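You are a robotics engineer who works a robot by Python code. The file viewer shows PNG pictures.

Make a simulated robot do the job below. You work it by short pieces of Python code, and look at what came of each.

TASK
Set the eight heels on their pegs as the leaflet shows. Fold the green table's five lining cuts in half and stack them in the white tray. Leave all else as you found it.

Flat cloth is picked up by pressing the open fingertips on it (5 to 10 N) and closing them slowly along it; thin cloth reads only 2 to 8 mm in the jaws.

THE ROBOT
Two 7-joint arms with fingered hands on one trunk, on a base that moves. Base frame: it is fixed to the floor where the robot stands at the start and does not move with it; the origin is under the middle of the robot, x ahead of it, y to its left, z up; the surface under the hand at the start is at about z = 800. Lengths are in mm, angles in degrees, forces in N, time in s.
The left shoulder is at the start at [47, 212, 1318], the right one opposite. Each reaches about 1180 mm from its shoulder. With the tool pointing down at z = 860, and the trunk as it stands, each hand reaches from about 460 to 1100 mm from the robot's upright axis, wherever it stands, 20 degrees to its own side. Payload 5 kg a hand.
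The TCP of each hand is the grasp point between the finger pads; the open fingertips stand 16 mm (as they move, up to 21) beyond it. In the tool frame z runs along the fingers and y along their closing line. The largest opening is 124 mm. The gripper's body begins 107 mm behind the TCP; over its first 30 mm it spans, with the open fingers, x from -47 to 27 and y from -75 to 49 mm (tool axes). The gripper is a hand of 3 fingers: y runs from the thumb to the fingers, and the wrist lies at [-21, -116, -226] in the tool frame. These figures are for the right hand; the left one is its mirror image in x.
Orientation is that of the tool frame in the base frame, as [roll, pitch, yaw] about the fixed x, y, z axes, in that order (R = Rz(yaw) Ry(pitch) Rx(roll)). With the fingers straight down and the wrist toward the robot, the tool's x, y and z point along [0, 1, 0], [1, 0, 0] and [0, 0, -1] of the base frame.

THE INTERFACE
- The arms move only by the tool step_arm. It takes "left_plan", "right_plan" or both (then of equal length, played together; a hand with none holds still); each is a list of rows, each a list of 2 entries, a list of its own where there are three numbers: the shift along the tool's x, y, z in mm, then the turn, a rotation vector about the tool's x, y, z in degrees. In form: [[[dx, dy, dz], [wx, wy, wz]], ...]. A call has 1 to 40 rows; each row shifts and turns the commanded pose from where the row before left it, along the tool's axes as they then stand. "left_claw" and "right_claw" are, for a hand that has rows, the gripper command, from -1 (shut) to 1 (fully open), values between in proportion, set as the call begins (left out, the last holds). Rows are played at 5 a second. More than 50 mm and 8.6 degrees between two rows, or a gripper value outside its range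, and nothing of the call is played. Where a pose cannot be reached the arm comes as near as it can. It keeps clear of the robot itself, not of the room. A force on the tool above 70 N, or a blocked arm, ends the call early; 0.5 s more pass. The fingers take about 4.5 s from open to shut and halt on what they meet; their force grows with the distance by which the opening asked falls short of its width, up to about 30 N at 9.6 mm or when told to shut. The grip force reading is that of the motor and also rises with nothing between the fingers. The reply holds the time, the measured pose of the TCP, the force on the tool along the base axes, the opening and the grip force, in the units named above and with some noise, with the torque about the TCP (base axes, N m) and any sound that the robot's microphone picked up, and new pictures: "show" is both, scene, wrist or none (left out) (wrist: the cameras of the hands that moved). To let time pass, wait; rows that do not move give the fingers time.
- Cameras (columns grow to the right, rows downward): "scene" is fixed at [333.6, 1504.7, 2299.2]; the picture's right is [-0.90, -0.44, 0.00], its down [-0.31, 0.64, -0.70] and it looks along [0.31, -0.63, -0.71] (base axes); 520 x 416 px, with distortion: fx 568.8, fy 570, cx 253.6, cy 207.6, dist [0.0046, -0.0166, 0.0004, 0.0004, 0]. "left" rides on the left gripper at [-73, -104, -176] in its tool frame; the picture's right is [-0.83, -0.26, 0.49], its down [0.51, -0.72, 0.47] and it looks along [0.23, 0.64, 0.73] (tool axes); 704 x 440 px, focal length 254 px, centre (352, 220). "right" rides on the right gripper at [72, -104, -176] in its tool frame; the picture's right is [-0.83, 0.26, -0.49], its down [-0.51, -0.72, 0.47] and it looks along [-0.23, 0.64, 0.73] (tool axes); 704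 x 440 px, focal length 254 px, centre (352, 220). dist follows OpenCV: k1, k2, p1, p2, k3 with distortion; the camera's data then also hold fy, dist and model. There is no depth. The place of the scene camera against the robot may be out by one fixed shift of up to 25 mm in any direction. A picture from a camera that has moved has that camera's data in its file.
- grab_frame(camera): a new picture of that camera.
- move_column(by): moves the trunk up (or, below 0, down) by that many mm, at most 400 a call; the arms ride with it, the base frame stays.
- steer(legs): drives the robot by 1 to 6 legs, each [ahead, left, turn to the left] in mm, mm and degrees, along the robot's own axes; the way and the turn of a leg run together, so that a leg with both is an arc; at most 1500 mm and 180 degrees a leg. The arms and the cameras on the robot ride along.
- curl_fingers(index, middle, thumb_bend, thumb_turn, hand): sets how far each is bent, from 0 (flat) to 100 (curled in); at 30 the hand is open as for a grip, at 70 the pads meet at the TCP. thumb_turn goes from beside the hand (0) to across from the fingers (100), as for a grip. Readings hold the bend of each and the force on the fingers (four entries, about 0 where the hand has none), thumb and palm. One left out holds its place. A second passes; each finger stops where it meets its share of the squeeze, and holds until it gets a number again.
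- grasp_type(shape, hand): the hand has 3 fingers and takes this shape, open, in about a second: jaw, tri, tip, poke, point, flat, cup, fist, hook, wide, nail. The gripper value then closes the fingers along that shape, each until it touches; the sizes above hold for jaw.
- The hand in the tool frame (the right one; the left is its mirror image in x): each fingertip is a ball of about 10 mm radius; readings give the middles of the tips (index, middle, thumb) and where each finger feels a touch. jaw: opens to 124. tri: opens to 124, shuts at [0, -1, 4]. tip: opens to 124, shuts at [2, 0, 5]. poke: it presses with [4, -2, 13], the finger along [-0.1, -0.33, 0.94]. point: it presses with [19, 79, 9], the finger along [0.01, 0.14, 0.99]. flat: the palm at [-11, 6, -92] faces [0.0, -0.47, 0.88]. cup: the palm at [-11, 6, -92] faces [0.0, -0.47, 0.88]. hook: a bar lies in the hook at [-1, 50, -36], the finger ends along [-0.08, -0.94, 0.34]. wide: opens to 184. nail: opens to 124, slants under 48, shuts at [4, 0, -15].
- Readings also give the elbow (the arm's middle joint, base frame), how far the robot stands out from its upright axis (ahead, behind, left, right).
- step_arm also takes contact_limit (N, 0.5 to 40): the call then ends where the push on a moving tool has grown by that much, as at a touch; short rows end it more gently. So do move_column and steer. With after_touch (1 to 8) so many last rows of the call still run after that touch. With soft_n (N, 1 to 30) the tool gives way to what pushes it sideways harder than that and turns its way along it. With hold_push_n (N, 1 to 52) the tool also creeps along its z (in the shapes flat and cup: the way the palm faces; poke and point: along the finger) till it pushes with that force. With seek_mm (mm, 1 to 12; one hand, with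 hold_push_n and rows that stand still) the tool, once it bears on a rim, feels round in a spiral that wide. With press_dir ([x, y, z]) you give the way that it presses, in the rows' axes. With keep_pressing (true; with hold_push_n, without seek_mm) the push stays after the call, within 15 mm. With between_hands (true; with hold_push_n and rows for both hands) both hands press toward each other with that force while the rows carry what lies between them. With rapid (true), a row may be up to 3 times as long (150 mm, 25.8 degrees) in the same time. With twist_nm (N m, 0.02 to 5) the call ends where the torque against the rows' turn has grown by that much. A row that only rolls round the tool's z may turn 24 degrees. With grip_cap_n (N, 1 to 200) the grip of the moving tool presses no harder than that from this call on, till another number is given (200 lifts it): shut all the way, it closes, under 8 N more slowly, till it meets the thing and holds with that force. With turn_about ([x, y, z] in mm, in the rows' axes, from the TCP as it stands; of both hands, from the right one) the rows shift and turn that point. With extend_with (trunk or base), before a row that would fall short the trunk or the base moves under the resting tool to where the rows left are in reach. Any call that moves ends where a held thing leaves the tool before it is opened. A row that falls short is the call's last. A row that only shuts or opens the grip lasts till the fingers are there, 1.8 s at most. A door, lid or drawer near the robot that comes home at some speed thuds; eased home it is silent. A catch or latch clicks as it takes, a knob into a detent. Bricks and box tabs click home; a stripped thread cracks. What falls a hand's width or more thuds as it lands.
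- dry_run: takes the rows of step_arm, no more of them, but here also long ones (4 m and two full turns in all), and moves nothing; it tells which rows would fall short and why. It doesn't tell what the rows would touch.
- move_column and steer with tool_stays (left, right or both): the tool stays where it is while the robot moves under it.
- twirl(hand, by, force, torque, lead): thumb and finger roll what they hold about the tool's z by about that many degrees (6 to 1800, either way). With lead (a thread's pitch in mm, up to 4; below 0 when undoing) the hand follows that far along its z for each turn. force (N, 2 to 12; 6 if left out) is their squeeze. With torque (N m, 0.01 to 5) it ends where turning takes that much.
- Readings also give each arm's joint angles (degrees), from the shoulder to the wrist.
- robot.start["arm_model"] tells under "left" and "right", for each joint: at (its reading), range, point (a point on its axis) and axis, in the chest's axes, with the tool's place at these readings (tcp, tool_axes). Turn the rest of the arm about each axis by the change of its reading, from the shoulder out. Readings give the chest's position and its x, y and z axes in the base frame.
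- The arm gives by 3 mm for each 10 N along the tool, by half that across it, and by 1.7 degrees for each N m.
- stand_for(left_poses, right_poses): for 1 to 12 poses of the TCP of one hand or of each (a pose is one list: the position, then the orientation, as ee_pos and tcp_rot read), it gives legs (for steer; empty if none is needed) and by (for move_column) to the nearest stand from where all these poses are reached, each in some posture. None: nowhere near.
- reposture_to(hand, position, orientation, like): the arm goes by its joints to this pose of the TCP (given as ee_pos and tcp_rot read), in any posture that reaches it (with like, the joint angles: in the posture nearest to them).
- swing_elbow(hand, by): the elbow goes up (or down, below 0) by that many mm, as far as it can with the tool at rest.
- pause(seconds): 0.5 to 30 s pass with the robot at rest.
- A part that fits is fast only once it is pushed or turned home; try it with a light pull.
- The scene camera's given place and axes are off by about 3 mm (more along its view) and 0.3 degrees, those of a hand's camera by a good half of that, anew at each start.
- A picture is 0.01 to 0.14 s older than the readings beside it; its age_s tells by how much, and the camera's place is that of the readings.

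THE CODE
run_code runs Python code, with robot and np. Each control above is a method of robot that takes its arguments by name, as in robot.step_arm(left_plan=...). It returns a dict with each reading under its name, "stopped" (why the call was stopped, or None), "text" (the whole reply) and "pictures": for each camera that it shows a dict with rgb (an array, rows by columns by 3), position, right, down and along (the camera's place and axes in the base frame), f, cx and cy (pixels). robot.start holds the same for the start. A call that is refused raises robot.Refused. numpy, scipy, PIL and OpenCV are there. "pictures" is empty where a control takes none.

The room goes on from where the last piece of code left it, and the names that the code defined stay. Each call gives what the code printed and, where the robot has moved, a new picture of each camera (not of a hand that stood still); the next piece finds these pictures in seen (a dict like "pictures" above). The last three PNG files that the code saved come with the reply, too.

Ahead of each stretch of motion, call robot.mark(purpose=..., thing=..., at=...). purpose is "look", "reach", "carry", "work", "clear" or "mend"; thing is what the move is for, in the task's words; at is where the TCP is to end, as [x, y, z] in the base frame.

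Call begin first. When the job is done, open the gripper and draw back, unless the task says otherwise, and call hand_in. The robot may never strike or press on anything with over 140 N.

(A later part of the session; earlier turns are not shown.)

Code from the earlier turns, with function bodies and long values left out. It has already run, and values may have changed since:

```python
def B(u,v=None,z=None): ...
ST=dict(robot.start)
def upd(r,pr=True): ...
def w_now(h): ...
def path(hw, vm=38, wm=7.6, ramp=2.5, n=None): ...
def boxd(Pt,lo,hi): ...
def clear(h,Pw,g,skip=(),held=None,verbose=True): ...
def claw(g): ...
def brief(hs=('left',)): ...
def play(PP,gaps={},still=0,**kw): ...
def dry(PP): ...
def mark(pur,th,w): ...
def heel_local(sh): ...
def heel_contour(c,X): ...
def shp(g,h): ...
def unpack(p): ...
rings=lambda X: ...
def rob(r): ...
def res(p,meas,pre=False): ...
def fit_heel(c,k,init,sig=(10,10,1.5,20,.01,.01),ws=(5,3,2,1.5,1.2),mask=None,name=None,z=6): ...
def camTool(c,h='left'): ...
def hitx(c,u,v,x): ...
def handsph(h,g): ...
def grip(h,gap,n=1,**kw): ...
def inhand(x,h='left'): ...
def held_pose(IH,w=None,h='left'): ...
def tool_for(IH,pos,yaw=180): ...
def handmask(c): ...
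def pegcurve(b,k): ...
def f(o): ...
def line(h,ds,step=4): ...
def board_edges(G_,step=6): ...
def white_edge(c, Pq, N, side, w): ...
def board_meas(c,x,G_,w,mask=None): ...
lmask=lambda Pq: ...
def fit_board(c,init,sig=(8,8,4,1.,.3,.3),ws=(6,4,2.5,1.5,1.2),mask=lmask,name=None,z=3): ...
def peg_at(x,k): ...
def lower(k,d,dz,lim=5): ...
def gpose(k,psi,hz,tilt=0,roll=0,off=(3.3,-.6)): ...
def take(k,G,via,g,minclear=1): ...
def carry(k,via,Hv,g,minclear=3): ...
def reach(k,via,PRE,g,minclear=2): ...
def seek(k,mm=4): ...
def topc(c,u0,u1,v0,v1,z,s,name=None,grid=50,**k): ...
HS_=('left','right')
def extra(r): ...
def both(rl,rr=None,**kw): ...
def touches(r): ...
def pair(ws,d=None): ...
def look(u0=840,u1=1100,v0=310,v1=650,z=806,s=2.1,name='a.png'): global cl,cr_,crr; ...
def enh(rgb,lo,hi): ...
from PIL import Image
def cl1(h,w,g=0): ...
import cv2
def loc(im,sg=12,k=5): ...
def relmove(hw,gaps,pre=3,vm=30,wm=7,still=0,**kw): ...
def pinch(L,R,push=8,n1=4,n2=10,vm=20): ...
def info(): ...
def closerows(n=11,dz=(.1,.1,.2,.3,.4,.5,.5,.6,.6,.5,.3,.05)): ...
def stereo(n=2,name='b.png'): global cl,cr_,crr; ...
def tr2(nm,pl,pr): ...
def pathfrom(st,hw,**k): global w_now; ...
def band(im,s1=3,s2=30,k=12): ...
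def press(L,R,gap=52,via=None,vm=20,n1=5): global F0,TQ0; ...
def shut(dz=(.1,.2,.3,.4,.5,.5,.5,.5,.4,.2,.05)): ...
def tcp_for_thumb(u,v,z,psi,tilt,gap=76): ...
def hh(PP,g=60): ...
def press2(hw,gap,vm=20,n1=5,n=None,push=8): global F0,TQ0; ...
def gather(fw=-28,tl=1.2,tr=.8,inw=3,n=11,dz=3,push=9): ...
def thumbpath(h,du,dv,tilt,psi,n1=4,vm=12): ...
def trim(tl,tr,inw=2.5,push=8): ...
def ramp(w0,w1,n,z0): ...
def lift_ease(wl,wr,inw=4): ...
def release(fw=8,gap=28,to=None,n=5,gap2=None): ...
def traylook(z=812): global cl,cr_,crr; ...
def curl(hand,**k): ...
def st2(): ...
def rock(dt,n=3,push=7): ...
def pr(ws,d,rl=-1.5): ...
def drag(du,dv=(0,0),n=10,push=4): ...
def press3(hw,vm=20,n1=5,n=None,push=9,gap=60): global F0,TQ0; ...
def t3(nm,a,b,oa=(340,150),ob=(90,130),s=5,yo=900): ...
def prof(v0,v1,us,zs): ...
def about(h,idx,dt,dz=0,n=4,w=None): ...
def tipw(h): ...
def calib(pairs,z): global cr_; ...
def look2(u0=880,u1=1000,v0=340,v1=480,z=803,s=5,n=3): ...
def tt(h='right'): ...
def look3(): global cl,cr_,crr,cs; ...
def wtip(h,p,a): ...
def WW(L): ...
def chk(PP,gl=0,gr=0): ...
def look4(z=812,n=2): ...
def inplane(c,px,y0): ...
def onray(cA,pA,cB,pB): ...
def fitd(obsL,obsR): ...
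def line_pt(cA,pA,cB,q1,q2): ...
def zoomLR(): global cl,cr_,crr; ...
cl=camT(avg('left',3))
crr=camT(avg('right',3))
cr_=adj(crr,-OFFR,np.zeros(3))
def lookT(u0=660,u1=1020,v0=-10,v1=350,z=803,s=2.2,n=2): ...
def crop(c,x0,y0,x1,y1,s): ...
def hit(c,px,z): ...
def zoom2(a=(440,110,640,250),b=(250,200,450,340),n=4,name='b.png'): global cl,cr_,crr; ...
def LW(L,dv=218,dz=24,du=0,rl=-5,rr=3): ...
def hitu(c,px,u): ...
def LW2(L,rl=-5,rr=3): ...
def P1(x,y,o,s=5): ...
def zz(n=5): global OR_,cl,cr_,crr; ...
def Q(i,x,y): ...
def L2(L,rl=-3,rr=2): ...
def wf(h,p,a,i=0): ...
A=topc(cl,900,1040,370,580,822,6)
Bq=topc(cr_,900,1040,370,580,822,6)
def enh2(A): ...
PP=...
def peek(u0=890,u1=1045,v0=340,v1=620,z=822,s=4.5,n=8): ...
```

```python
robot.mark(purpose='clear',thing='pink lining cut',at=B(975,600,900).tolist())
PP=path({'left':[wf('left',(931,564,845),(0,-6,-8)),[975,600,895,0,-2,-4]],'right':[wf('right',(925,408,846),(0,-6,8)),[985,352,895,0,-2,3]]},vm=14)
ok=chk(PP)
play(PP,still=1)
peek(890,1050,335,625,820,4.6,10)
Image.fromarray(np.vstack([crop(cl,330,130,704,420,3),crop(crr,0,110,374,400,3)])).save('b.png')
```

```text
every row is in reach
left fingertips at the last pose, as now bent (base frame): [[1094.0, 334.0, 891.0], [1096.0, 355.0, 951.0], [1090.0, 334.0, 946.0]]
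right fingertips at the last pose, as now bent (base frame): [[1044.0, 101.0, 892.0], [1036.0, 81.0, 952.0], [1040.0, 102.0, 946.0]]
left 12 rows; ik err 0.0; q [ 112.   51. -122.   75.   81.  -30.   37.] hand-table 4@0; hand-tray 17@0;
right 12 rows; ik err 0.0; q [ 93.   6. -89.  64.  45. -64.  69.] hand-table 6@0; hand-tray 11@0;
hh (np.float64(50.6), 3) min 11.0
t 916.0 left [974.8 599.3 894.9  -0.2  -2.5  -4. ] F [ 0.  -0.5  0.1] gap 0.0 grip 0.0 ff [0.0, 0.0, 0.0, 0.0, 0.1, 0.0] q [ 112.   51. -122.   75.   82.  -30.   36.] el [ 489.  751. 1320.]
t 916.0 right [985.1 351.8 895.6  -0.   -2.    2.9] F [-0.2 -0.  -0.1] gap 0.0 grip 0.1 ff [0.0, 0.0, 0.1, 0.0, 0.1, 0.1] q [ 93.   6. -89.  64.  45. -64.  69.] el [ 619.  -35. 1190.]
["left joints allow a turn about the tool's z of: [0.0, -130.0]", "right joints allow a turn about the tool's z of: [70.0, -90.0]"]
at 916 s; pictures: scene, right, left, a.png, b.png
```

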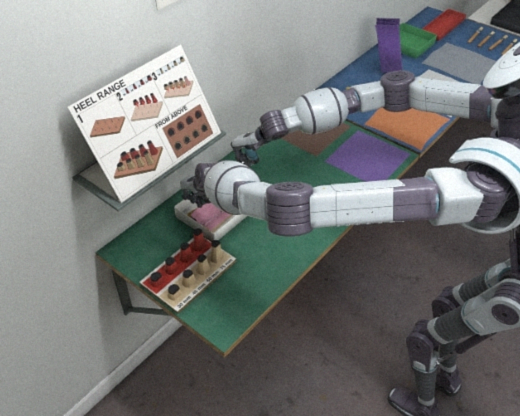

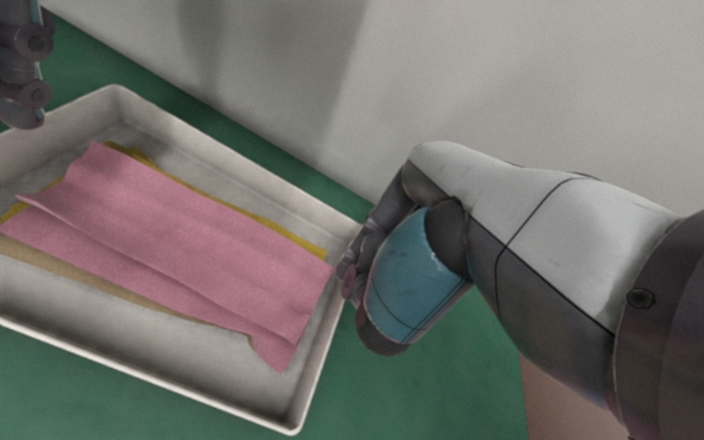

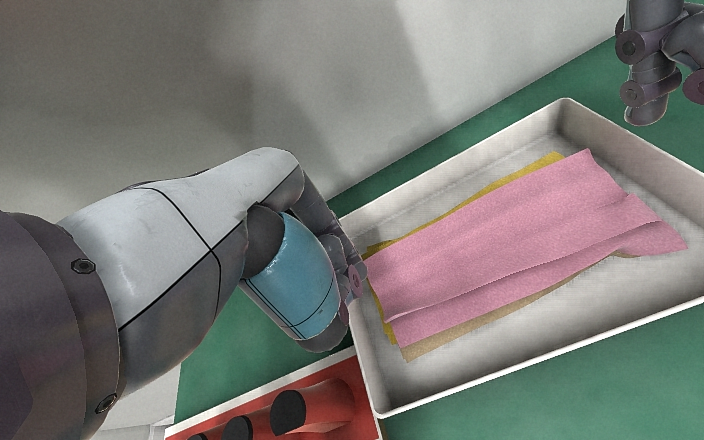

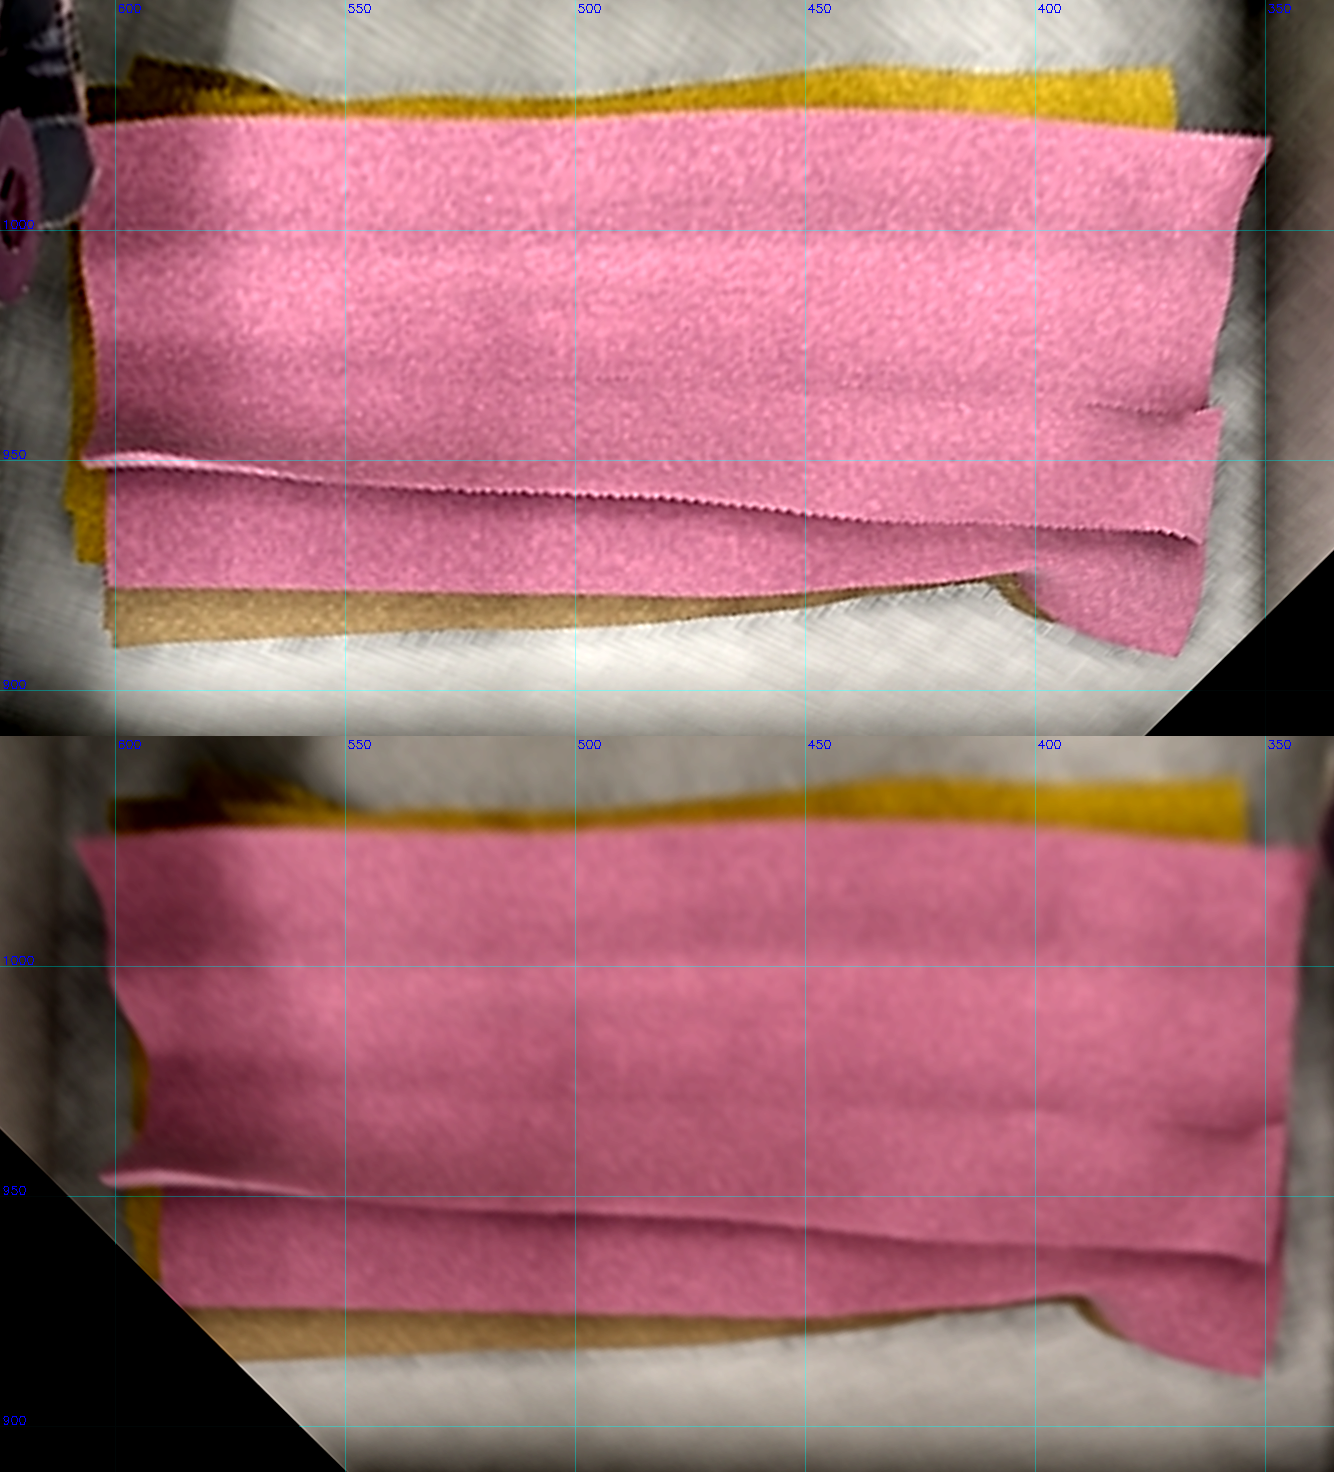

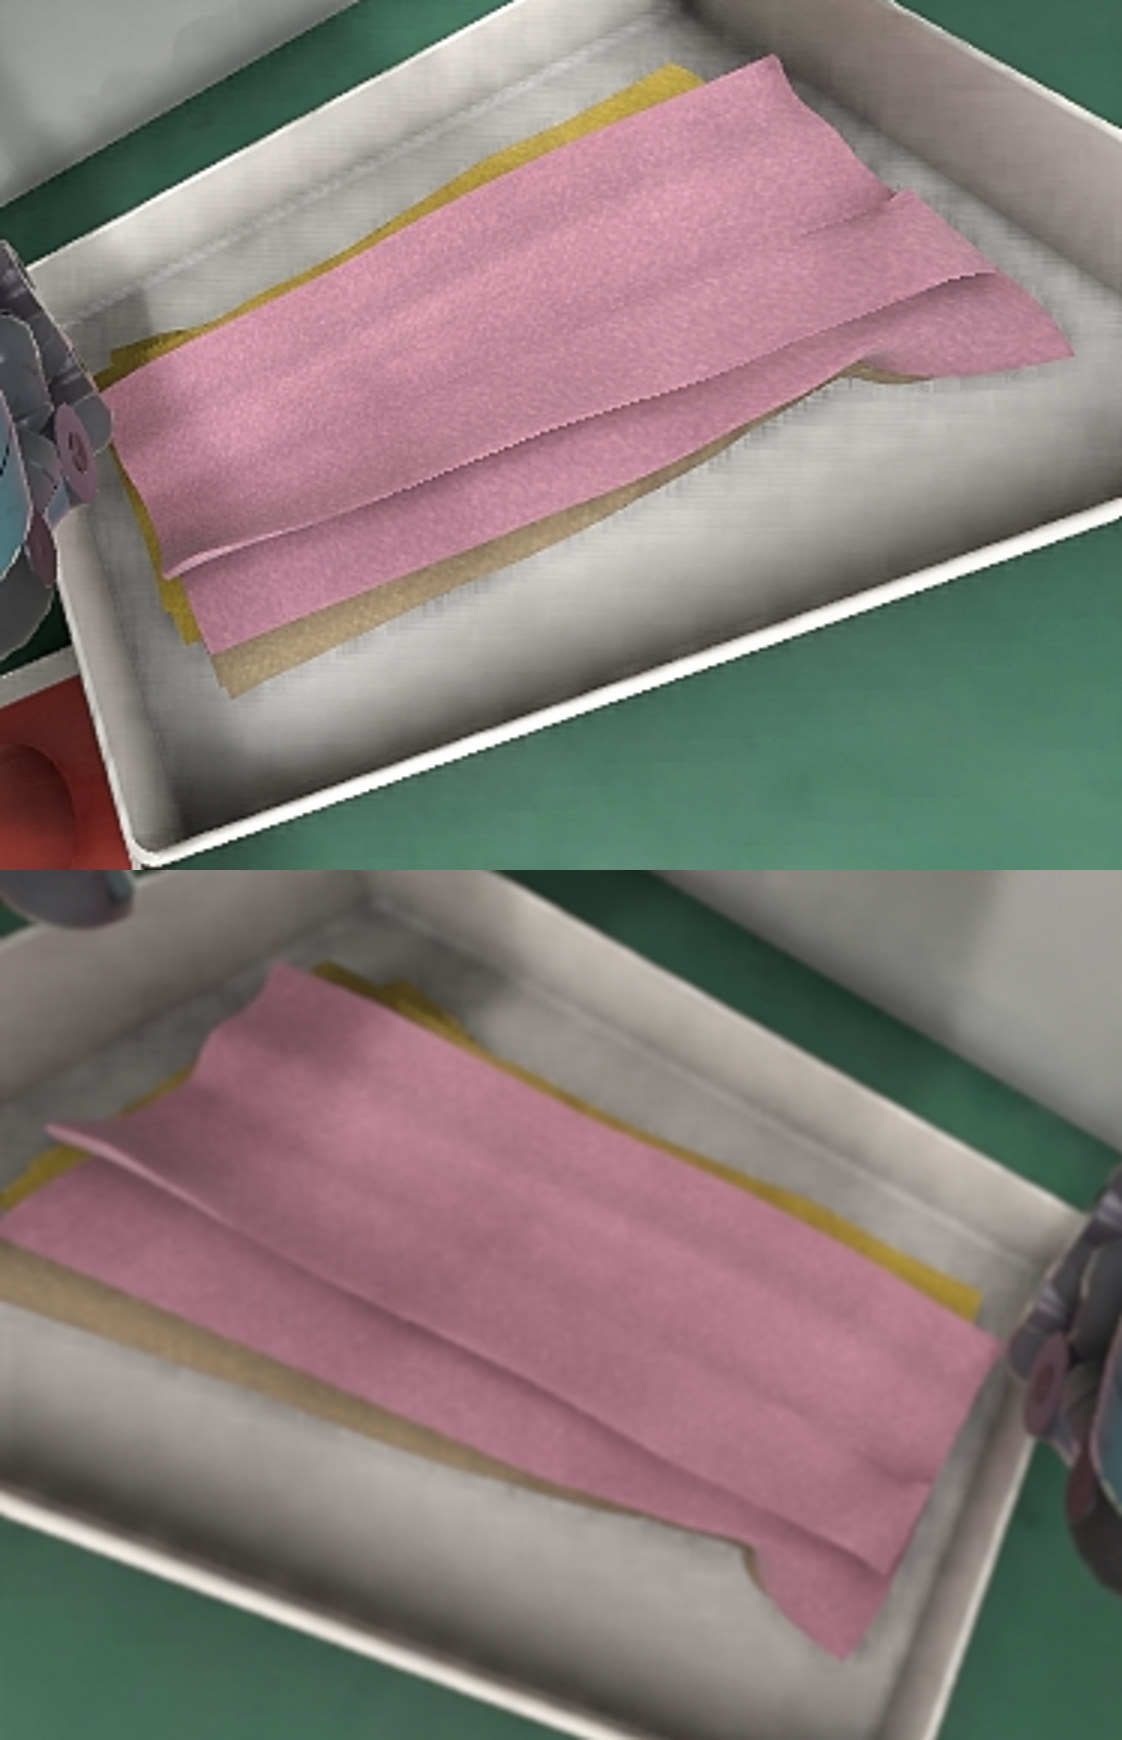

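```python
robot.mark(purpose='mend',thing='pink lining cut',at=B(978,575,826).tolist())
for h in HS_:
    upd(robot.grasp_type(shape='jaw',hand=h));curl(h,index=64,middle=64,thumb_bend=67);print(ST[h+'_fingertips'])
PP=path({'left':[wf('left',(964,577,850),(0,2,-3),2),wf('left',(964,575,832),(0,2,-2),2)],'right':[wf('right',(957,384,848),(0,2,3),2),wf('right',(956,388,828),(0,2,2),2)]},vm=12)
ok=chk(PP,20,20)
if ok[0] and ok[2]>10:
    play(PP,still=1);print(tt('left'),tt('right'));zz()
```

```text
[[-9.0, 27.9, 8.3], [16.1, 32.3, 7.4], [-8.0, -16.8, 4.2]]
[[9.2, 33.9, 8.8], [-17.3, 37.2, 7.4], [5.9, -23.8, 5.5]]
every row is in reach
left fingertips at the last pose, as now bent (base frame): [[1111.0, 309.0, 833.0], [1117.0, 333.0, 832.0], [1077.0, 318.0, 832.0]]
right fingertips at the last pose, as now bent (base frame): [[1080.0, 127.0, 827.0], [1076.0, 101.0, 828.0], [1023.0, 138.0, 828.0]]
left 9 rows; ik err 0.0; q [ 106.   49. -121.   75.   63.  -25.   53.] hand-tray 14@5; hand-table 20@9;
right 9 rows; ik err 0.0; q [ 89.   2. -93.  59.  37. -60.  75.] hand-tray 15@5; hand-table 17@9;
hh (np.float64(45.3), 9) min 13.7
t 923.1 left [980.3 583.8 836.2  -0.1   2.   -2.2] F [ 0.2 -0.5 -0.3] gap 20.3 grip 0.1 ff [0.1, 0.0, 0.1, 0.0, 0.1, 0.1] q [ 107.   48. -123.   75.   64.  -24.   54.] el [ 502.  737. 1293.]
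t 923.1 right [980.1 382.4 833.6   0.2   1.8   2.2] F [ 0.  -0.2 -0.2] gap 20.9 grip 0.0 ff [0.0, 0.0, 0.0, 0.0, 0.1, 0.0] q [ 89.   2. -93.  59.  37. -60.  74.] el [ 610.   -0. 1159.]
["left joints allow a turn about the tool's z of: [0.0, -130.0]", "right joints allow a turn about the tool's z of: [60.0, -90.0]"]
[[999.9, 575.3, 832.0], [999.7, 599.8, 830.8], [964.7, 575.4, 831.7]] [[998.7, 391.8, 829.1], [999.0, 366.5, 828.7], [963.3, 388.9, 829.4]]
[(258, 216, 458, 376), (0, 69, 200, 229), (504, 79, 704, 239), (241, 226, 441, 386)]
at 923 s; pictures: scene, right, left, b.png
```

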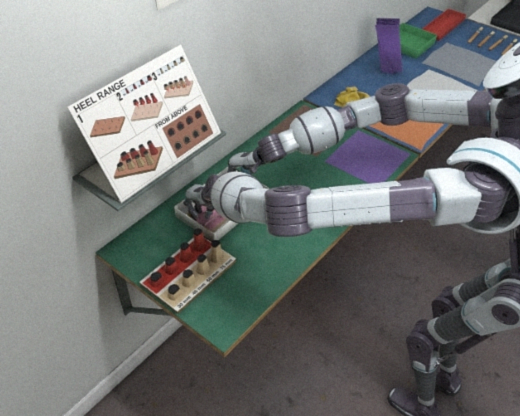

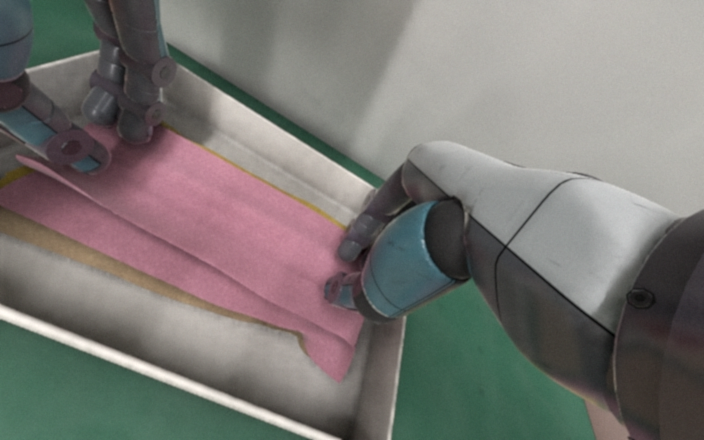

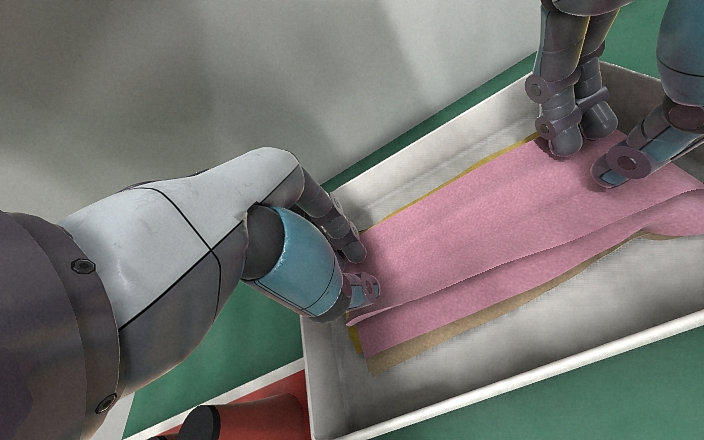

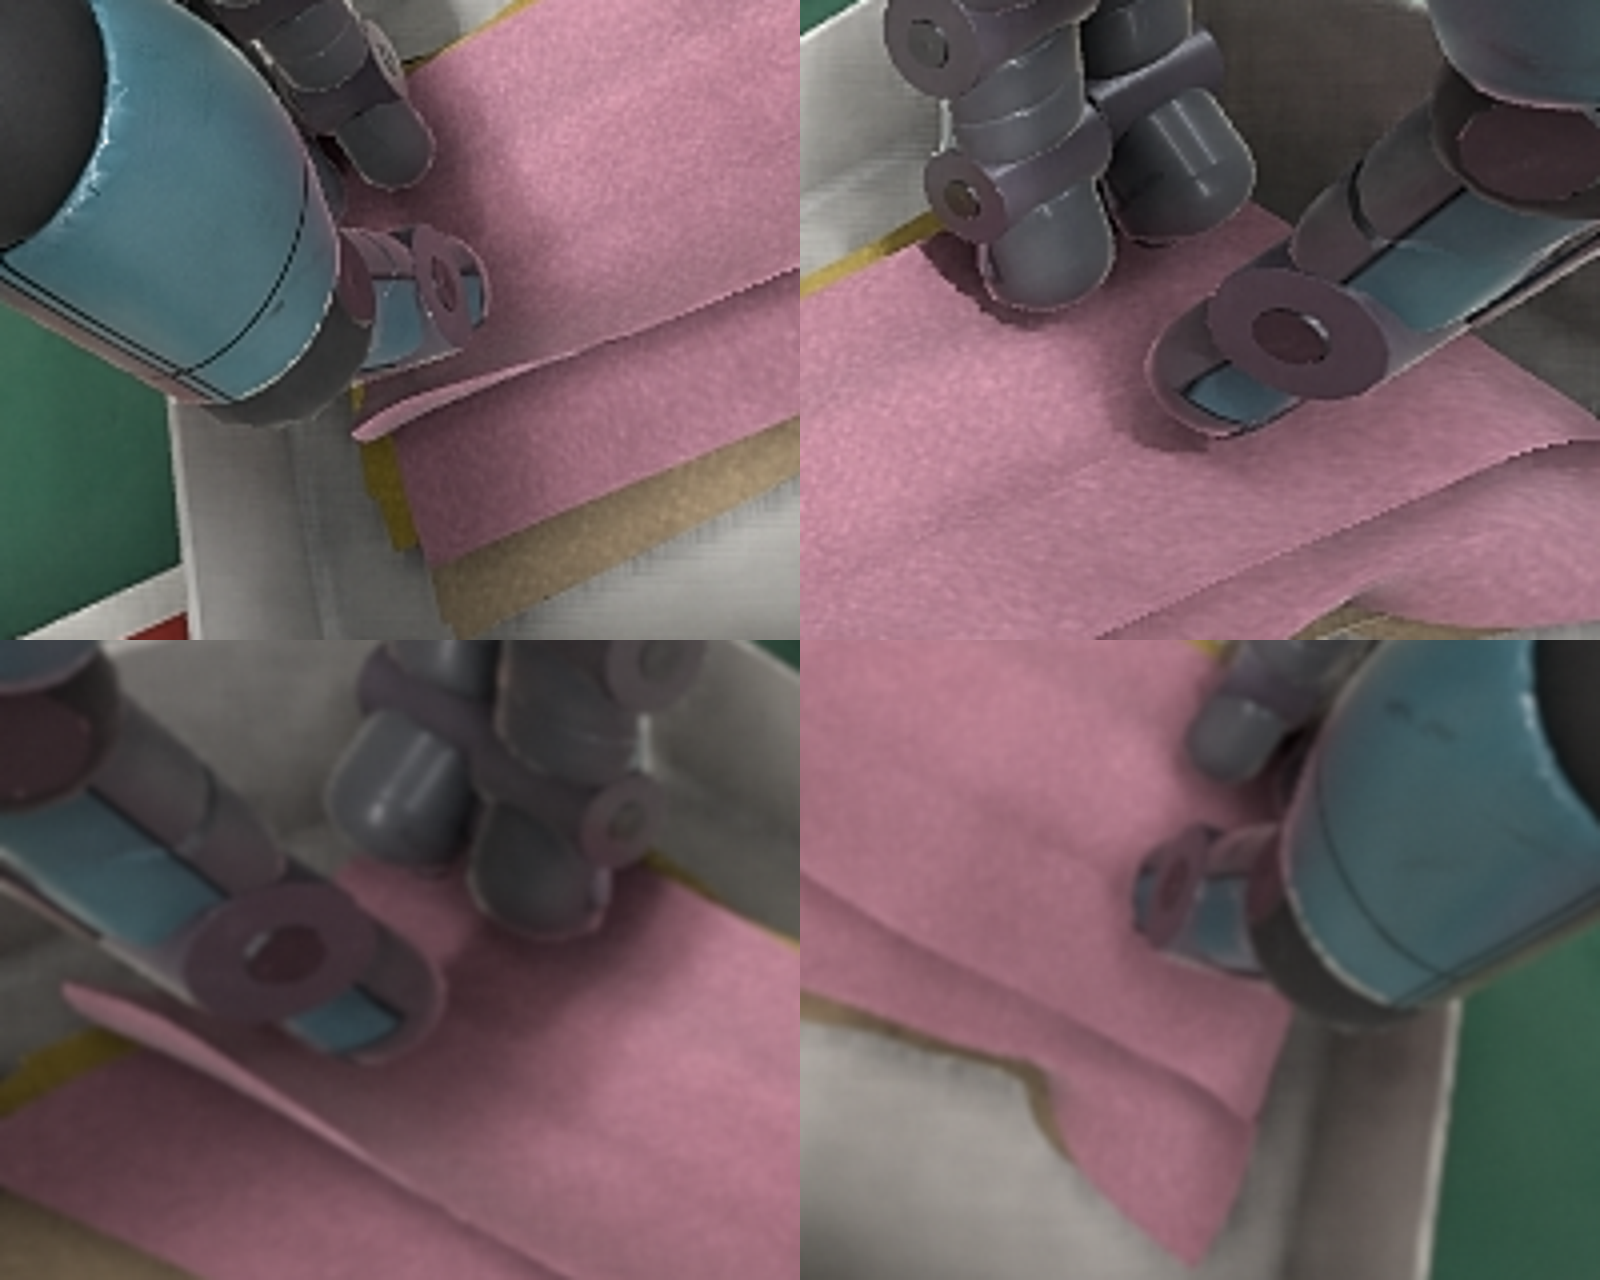

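```python
wl=w_now('left');wr=w_now('right')
press3({'left':[wl+[-1,0,-7,0,1,0]],'right':[wr+[-7,0,-8,0,1,0]]},vm=6,n1=5,push=4,gap=20)
for h in HS_: curl(h,thumb_bend=48)
print(tt('left'),tt('right'));st2()
peek(890,1050,335,625,820,4.6,6)
```

```text
left 5 rows; ik err 0.0; q [ 106.   48. -122.   75.   60.  -23.   57.] hand-table 12@5; hand-tray 15@5;
right 5 rows; ik err 0.0; q [ 89.   2. -93.  61.  35. -60.  77.] hand-table 9@5; hand-tray 20@5;
t 924.5 left [979.8 583.9 828.8  -0.1   3.1  -2. ] F [ 0.1 -0.5 -0.1] gap 20.3 grip 0.1 ff [0.1, 0.0, 0.0, 0.0, 0.0, 0.0] q [ 106.   48. -122.   75.   59.  -24.   57.] el [ 500.  739. 1285.]
t 924.5 right [972.8 381.7 825.9   0.2   2.9   1.8] F [-0.1  0.5 -0.1] gap 20.9 grip 0.0 ff [0.0, 0.0, 0.0, 0.0, 0.0, 0.0] q [ 89.   2. -93.  61.  35. -60.  76.] el [ 608.   -4. 1154.]
["left joints allow a turn about the tool's z of: [0.0, -140.0]", "right joints allow a turn about the tool's z of: [60.0, -50.0]"]
t 926.2 left [979.4 583.7 822.5  -0.1   3.1  -2. ] F [-0.3 -0.4  2.1] gap 20.3 grip 0.1 ff [0.1, 0.1, 0.0, 0.1, 0.1, 0.1] q [ 105.   48. -122.   74.   59.  -23.   57.] el [ 502.  737. 1281.]
t 926.2 right [972.4 381.6 822.1   0.2   2.8   1.9] F [-0.2  0.   3.4] gap 20.6 grip 0.1 ff [0.0, 0.0, 0.0, 0.0, 0.1, 0.0] q [ 88.   2. -93.  60.  35. -60.  76.] el [ 607.   -3. 1151.]
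left [979.4 583.7 822.5  -0.1   3.1  -2. ] lever [  2.2  -5.4 -15.5] tips [[-8.3, 19.4, 5.2], [16.2, 19.2, 5.5], [-8.3, -15.7, 4.3]] bend [64.0, 64.0, 67.0, 98.0]
right [972.4 381.6 822.1   0.2   2.8   1.9] lever [  3.5 -15.4  25.5] tips [[9.2, 18.5, 5.4], [-16.1, 18.7, 4.9], [6.5, -15.9, 3.7]] bend [63.0, 64.0, 67.0, 98.0]
[[997.8, 574.7, 819.3], [999.1, 598.9, 818.2], [937.1, 577.3, 817.9]] [[991.4, 391.6, 818.9], [991.8, 366.0, 818.0], [929.3, 387.6, 817.6]]
left [979.6 582.9 823.3  -0.1   3.   -2.1] lever [  4.4 -38.   -7.4] tips [[-8.0, 18.0, 5.2], [16.2, 19.2, 5.5], [-5.5, -42.7, 3.4]] bend [64.0, 64.0, 53.0, 98.0]
right [972.9 381.9 822.5   0.1   2.7   1.9] lever [  2.8 -45.2  17.9] tips [[9.5, 18.3, 4.8], [-16.1, 18.7, 4.9], [5.6, -43.8, 3.0]] bend [64.0, 64.0, 57.0, 98.0]
at 929 s; pictures: scene, right, left, b.png, a.png
```

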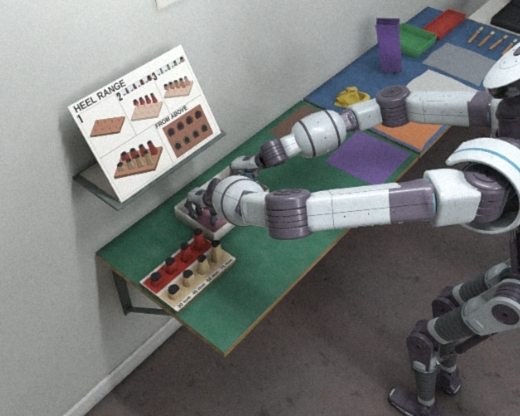

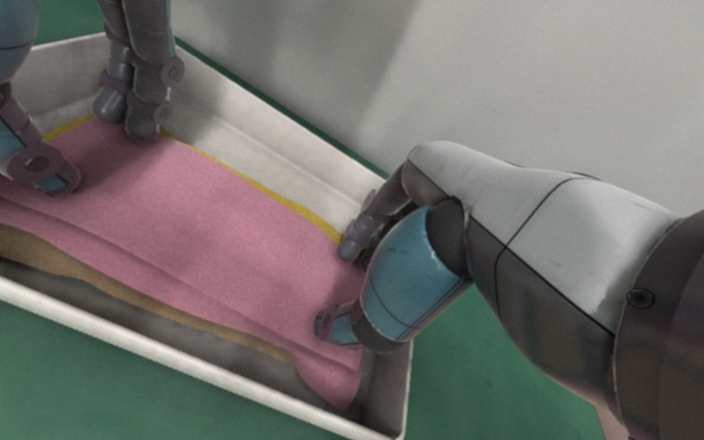

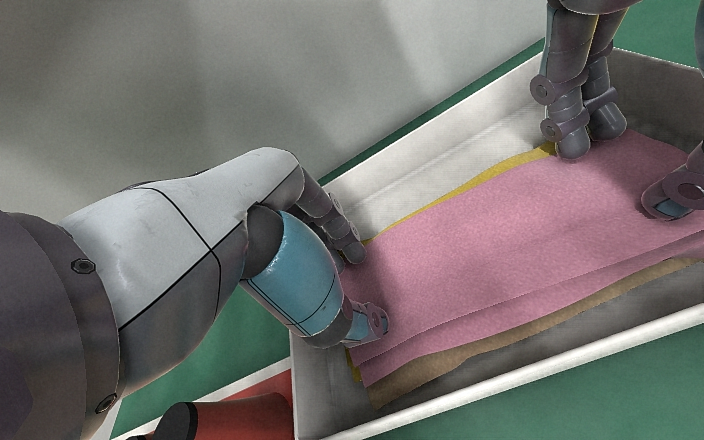

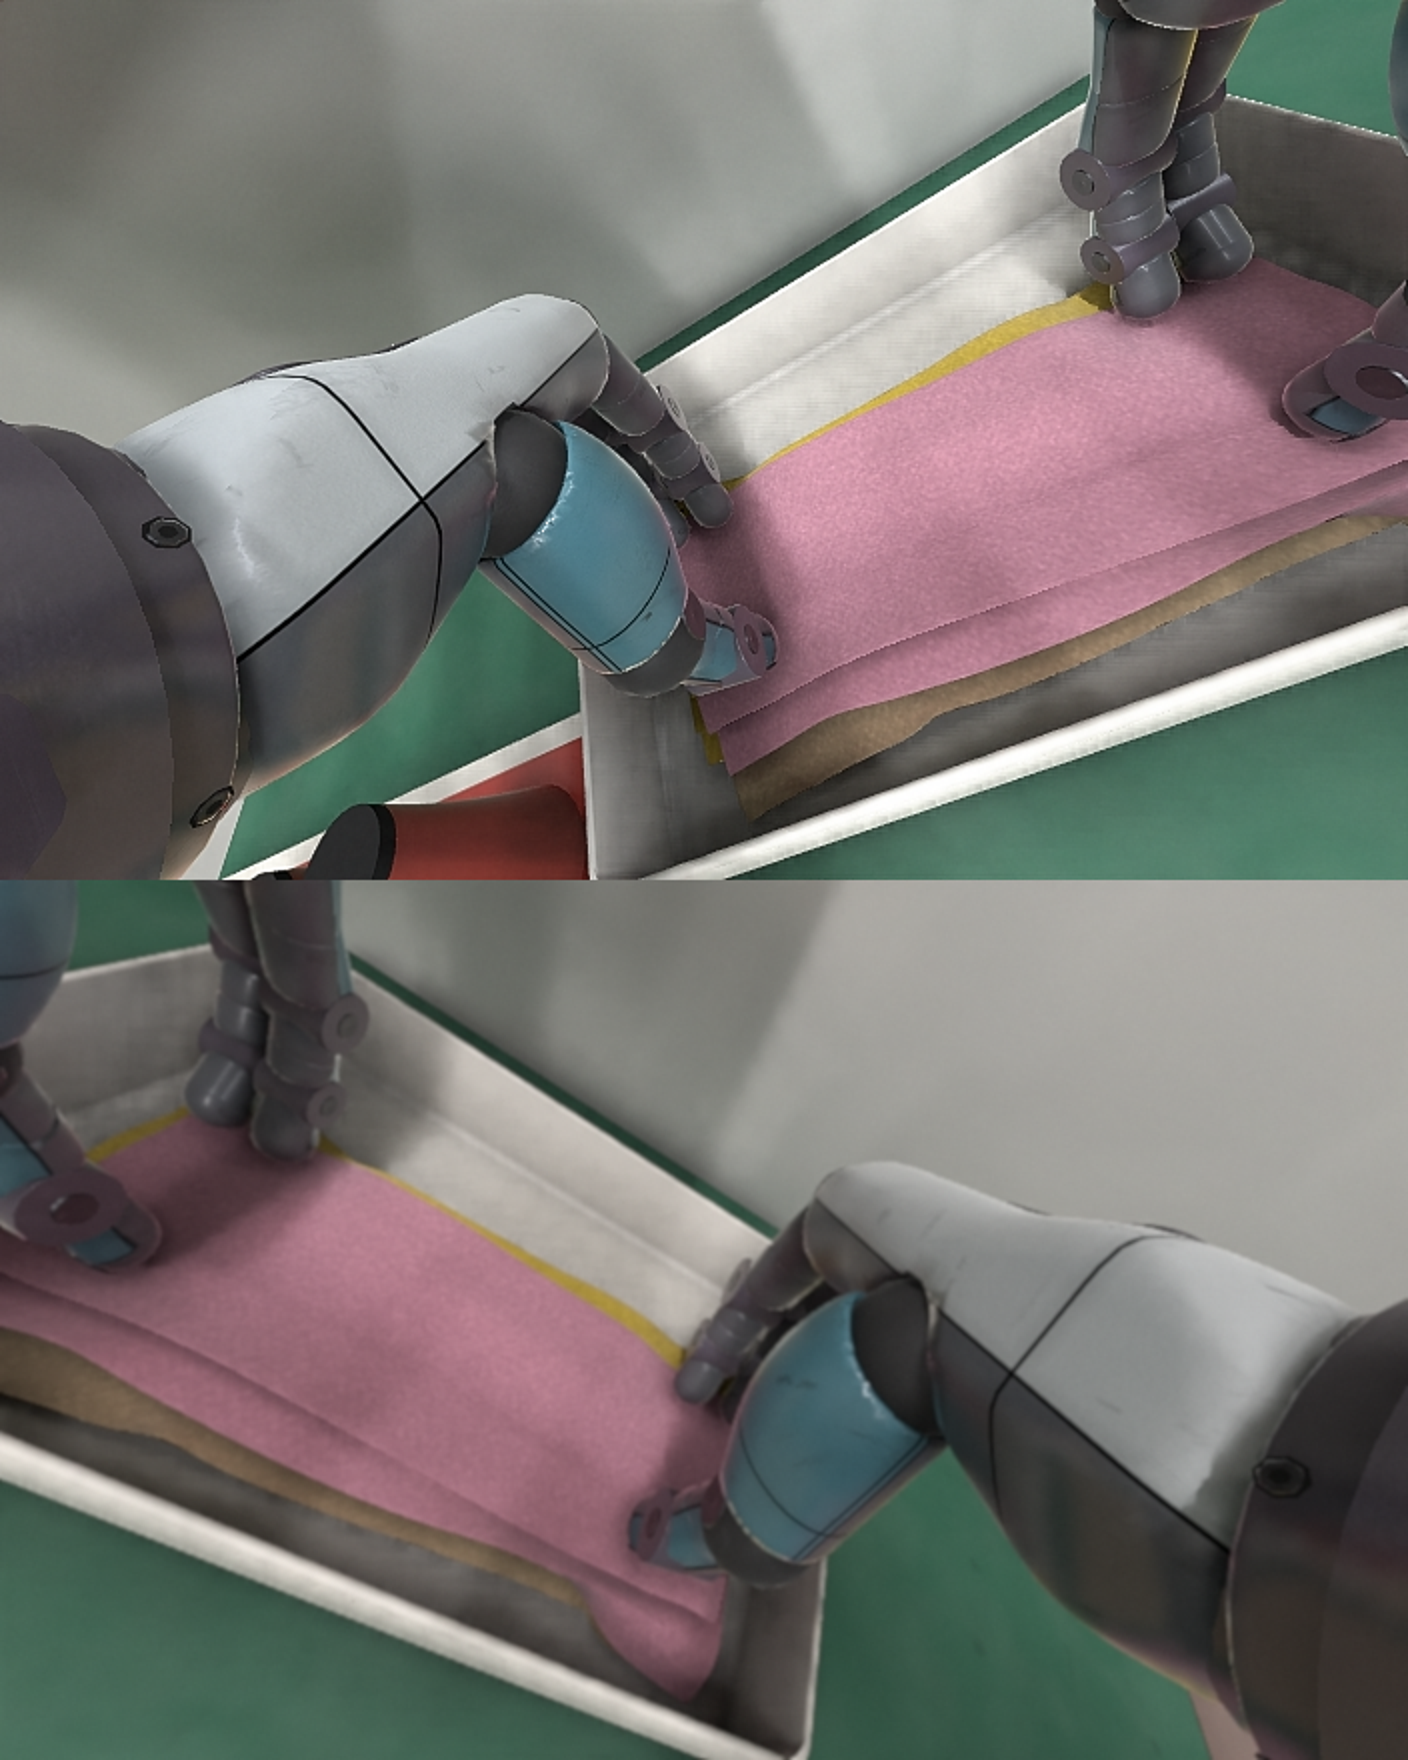

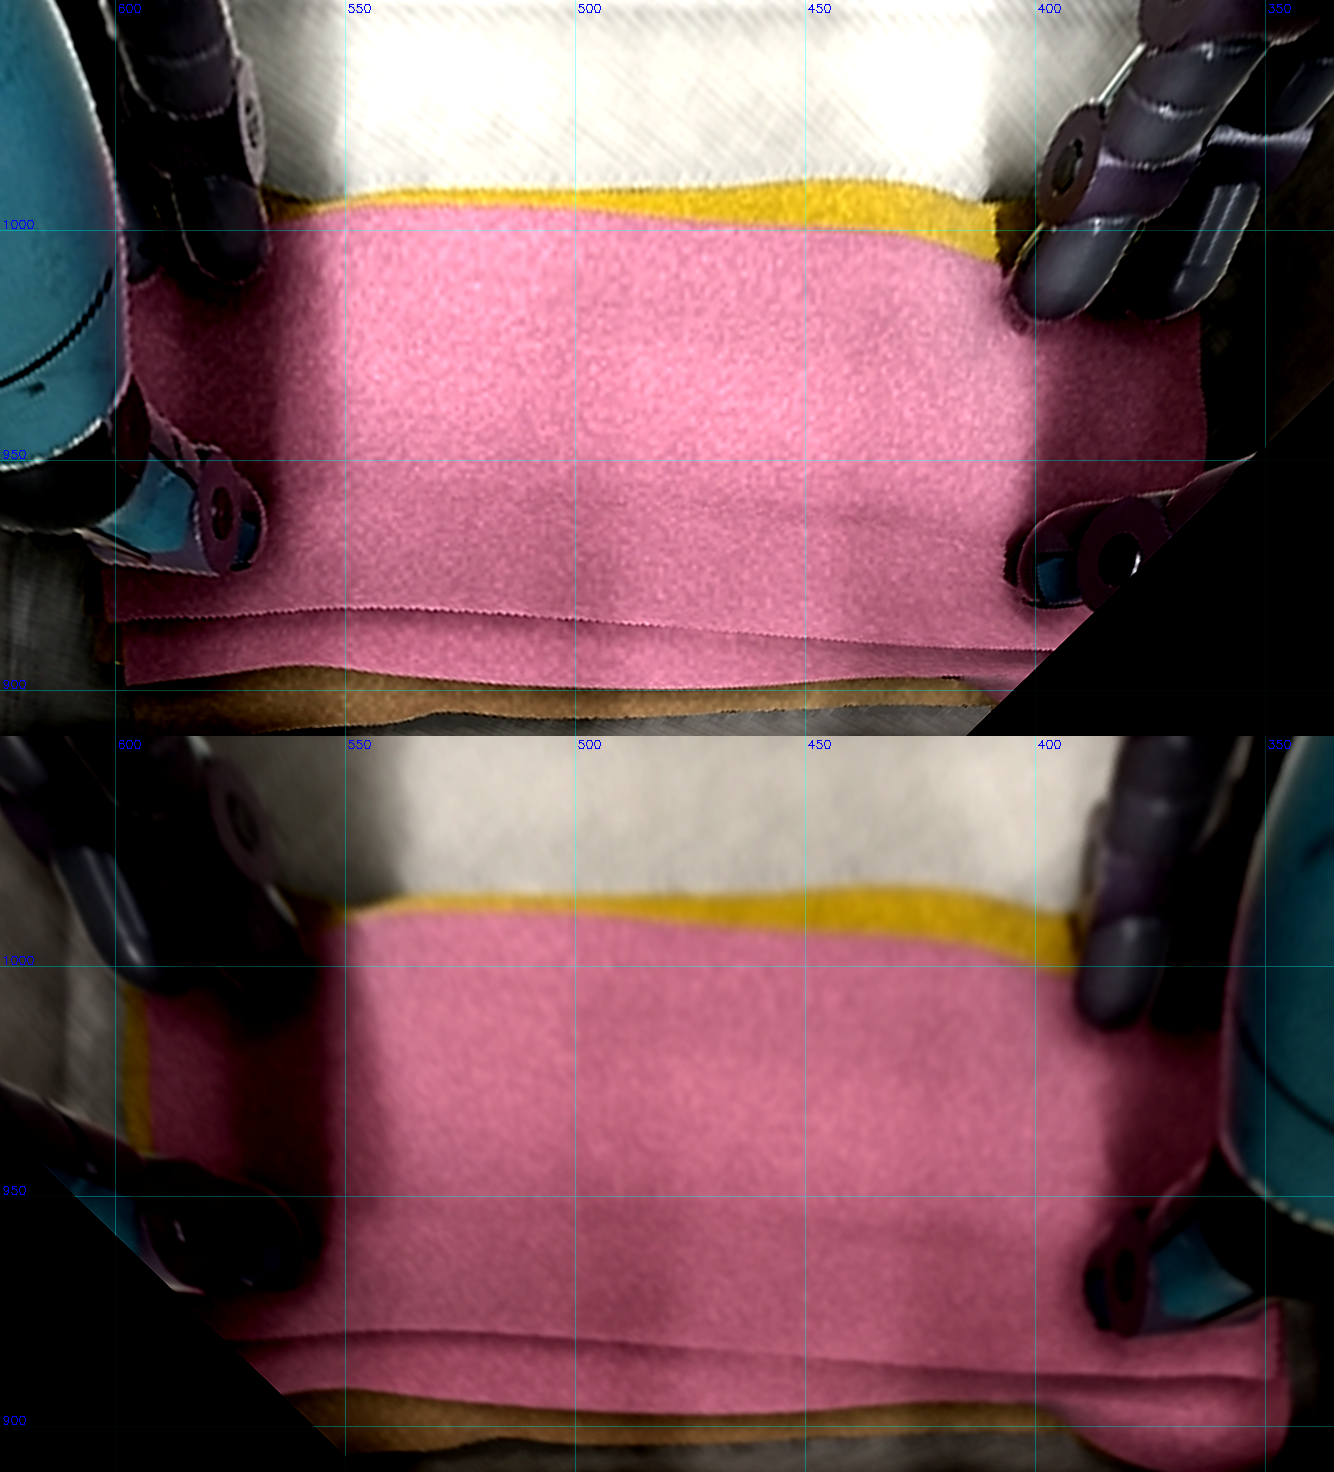

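```python
robot.mark(purpose='mend',thing='stack of lining cuts',at=B(1003,583,823).tolist())
drag((23,25),n=8,push=3.5)
st2()
wl=w_now('left');wr=w_now('right')
PP=path({'left':[wl+[-2,0,14,0,-1,0],wl+[-25,0,24,0,-2,0]],'right':[wr+[-2,0,14,0,-1,0],wr+[-25,-6,24,0,-2,0]]},vm=9)
play(PP,gaps={'left':33,'right':33},still=1)
peek(890,1060,335,625,818,4.6,8)
```

```text
t 930.5 left [1001.7  582.3  823.4   -0.1    2.9   -2.1] F [-1.  -0.9  3.6] gap 50.5 grip 0.0 ff [0.0, 0.0, 0.0, 0.0, 0.0, 0.0] q [ 105.   45. -122.   70.   66.  -22.   51.] el [ 517.  720. 1279.]
t 930.5 right [998.  382.1 822.6   0.2   2.6   1.9] F [-0.8  0.3  3.2] gap 51.0 grip 0.1 ff [0.1, 0.0, 0.0, 0.0, 0.1, 0.0] q [ 88.  -1. -92.  54.  37. -57.  72.] el [ 606.   17. 1152.]
left [1001.7  582.3  823.4   -0.1    2.9   -2.1] lever [  3.7 -49.8  -1.6] tips [[-8.1, 18.5, 5.6], [16.2, 19.2, 5.5], [-4.8, -47.1, 4.4]] bend [64.0, 64.0, 50.0, 98.0]
right [998.  382.1 822.6   0.2   2.6   1.9] lever [  3.3 -70.   29. ] tips [[9.5, 18.3, 4.8], [-16.1, 18.7, 4.9], [5.0, -47.1, 4.2]] bend [64.0, 64.0, 52.0, 98.0]
t 932.5 left [977.9 583.5 846.2   0.1   1.5  -2. ] F [ 0.2 -0.7  0. ] gap 33.9 grip 0.0 ff [0.0, 0.1, 0.1, 0.1, 0.0, 0.0] q [ 108.   49. -122.   76.   65.  -26.   52.] el [ 498.  741. 1295.]
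t 932.5 right [973.3 375.8 844.7  -0.    1.    2.1] F [0.2 0.  0.2] gap 32.8 grip 0.0 ff [0.0, 0.0, 0.0, 0.1, 0.0, 0.0] q [ 89.   3. -91.  62.  37. -62.  73.] el [ 610.  -12. 1158.]
["left joints allow a turn about the tool's z of: [0.0, -130.0]", "right joints allow a turn about the tool's z of: [60.0, -90.0]"]
at 933 s; pictures: scene, right, left, b.png, a.png
```

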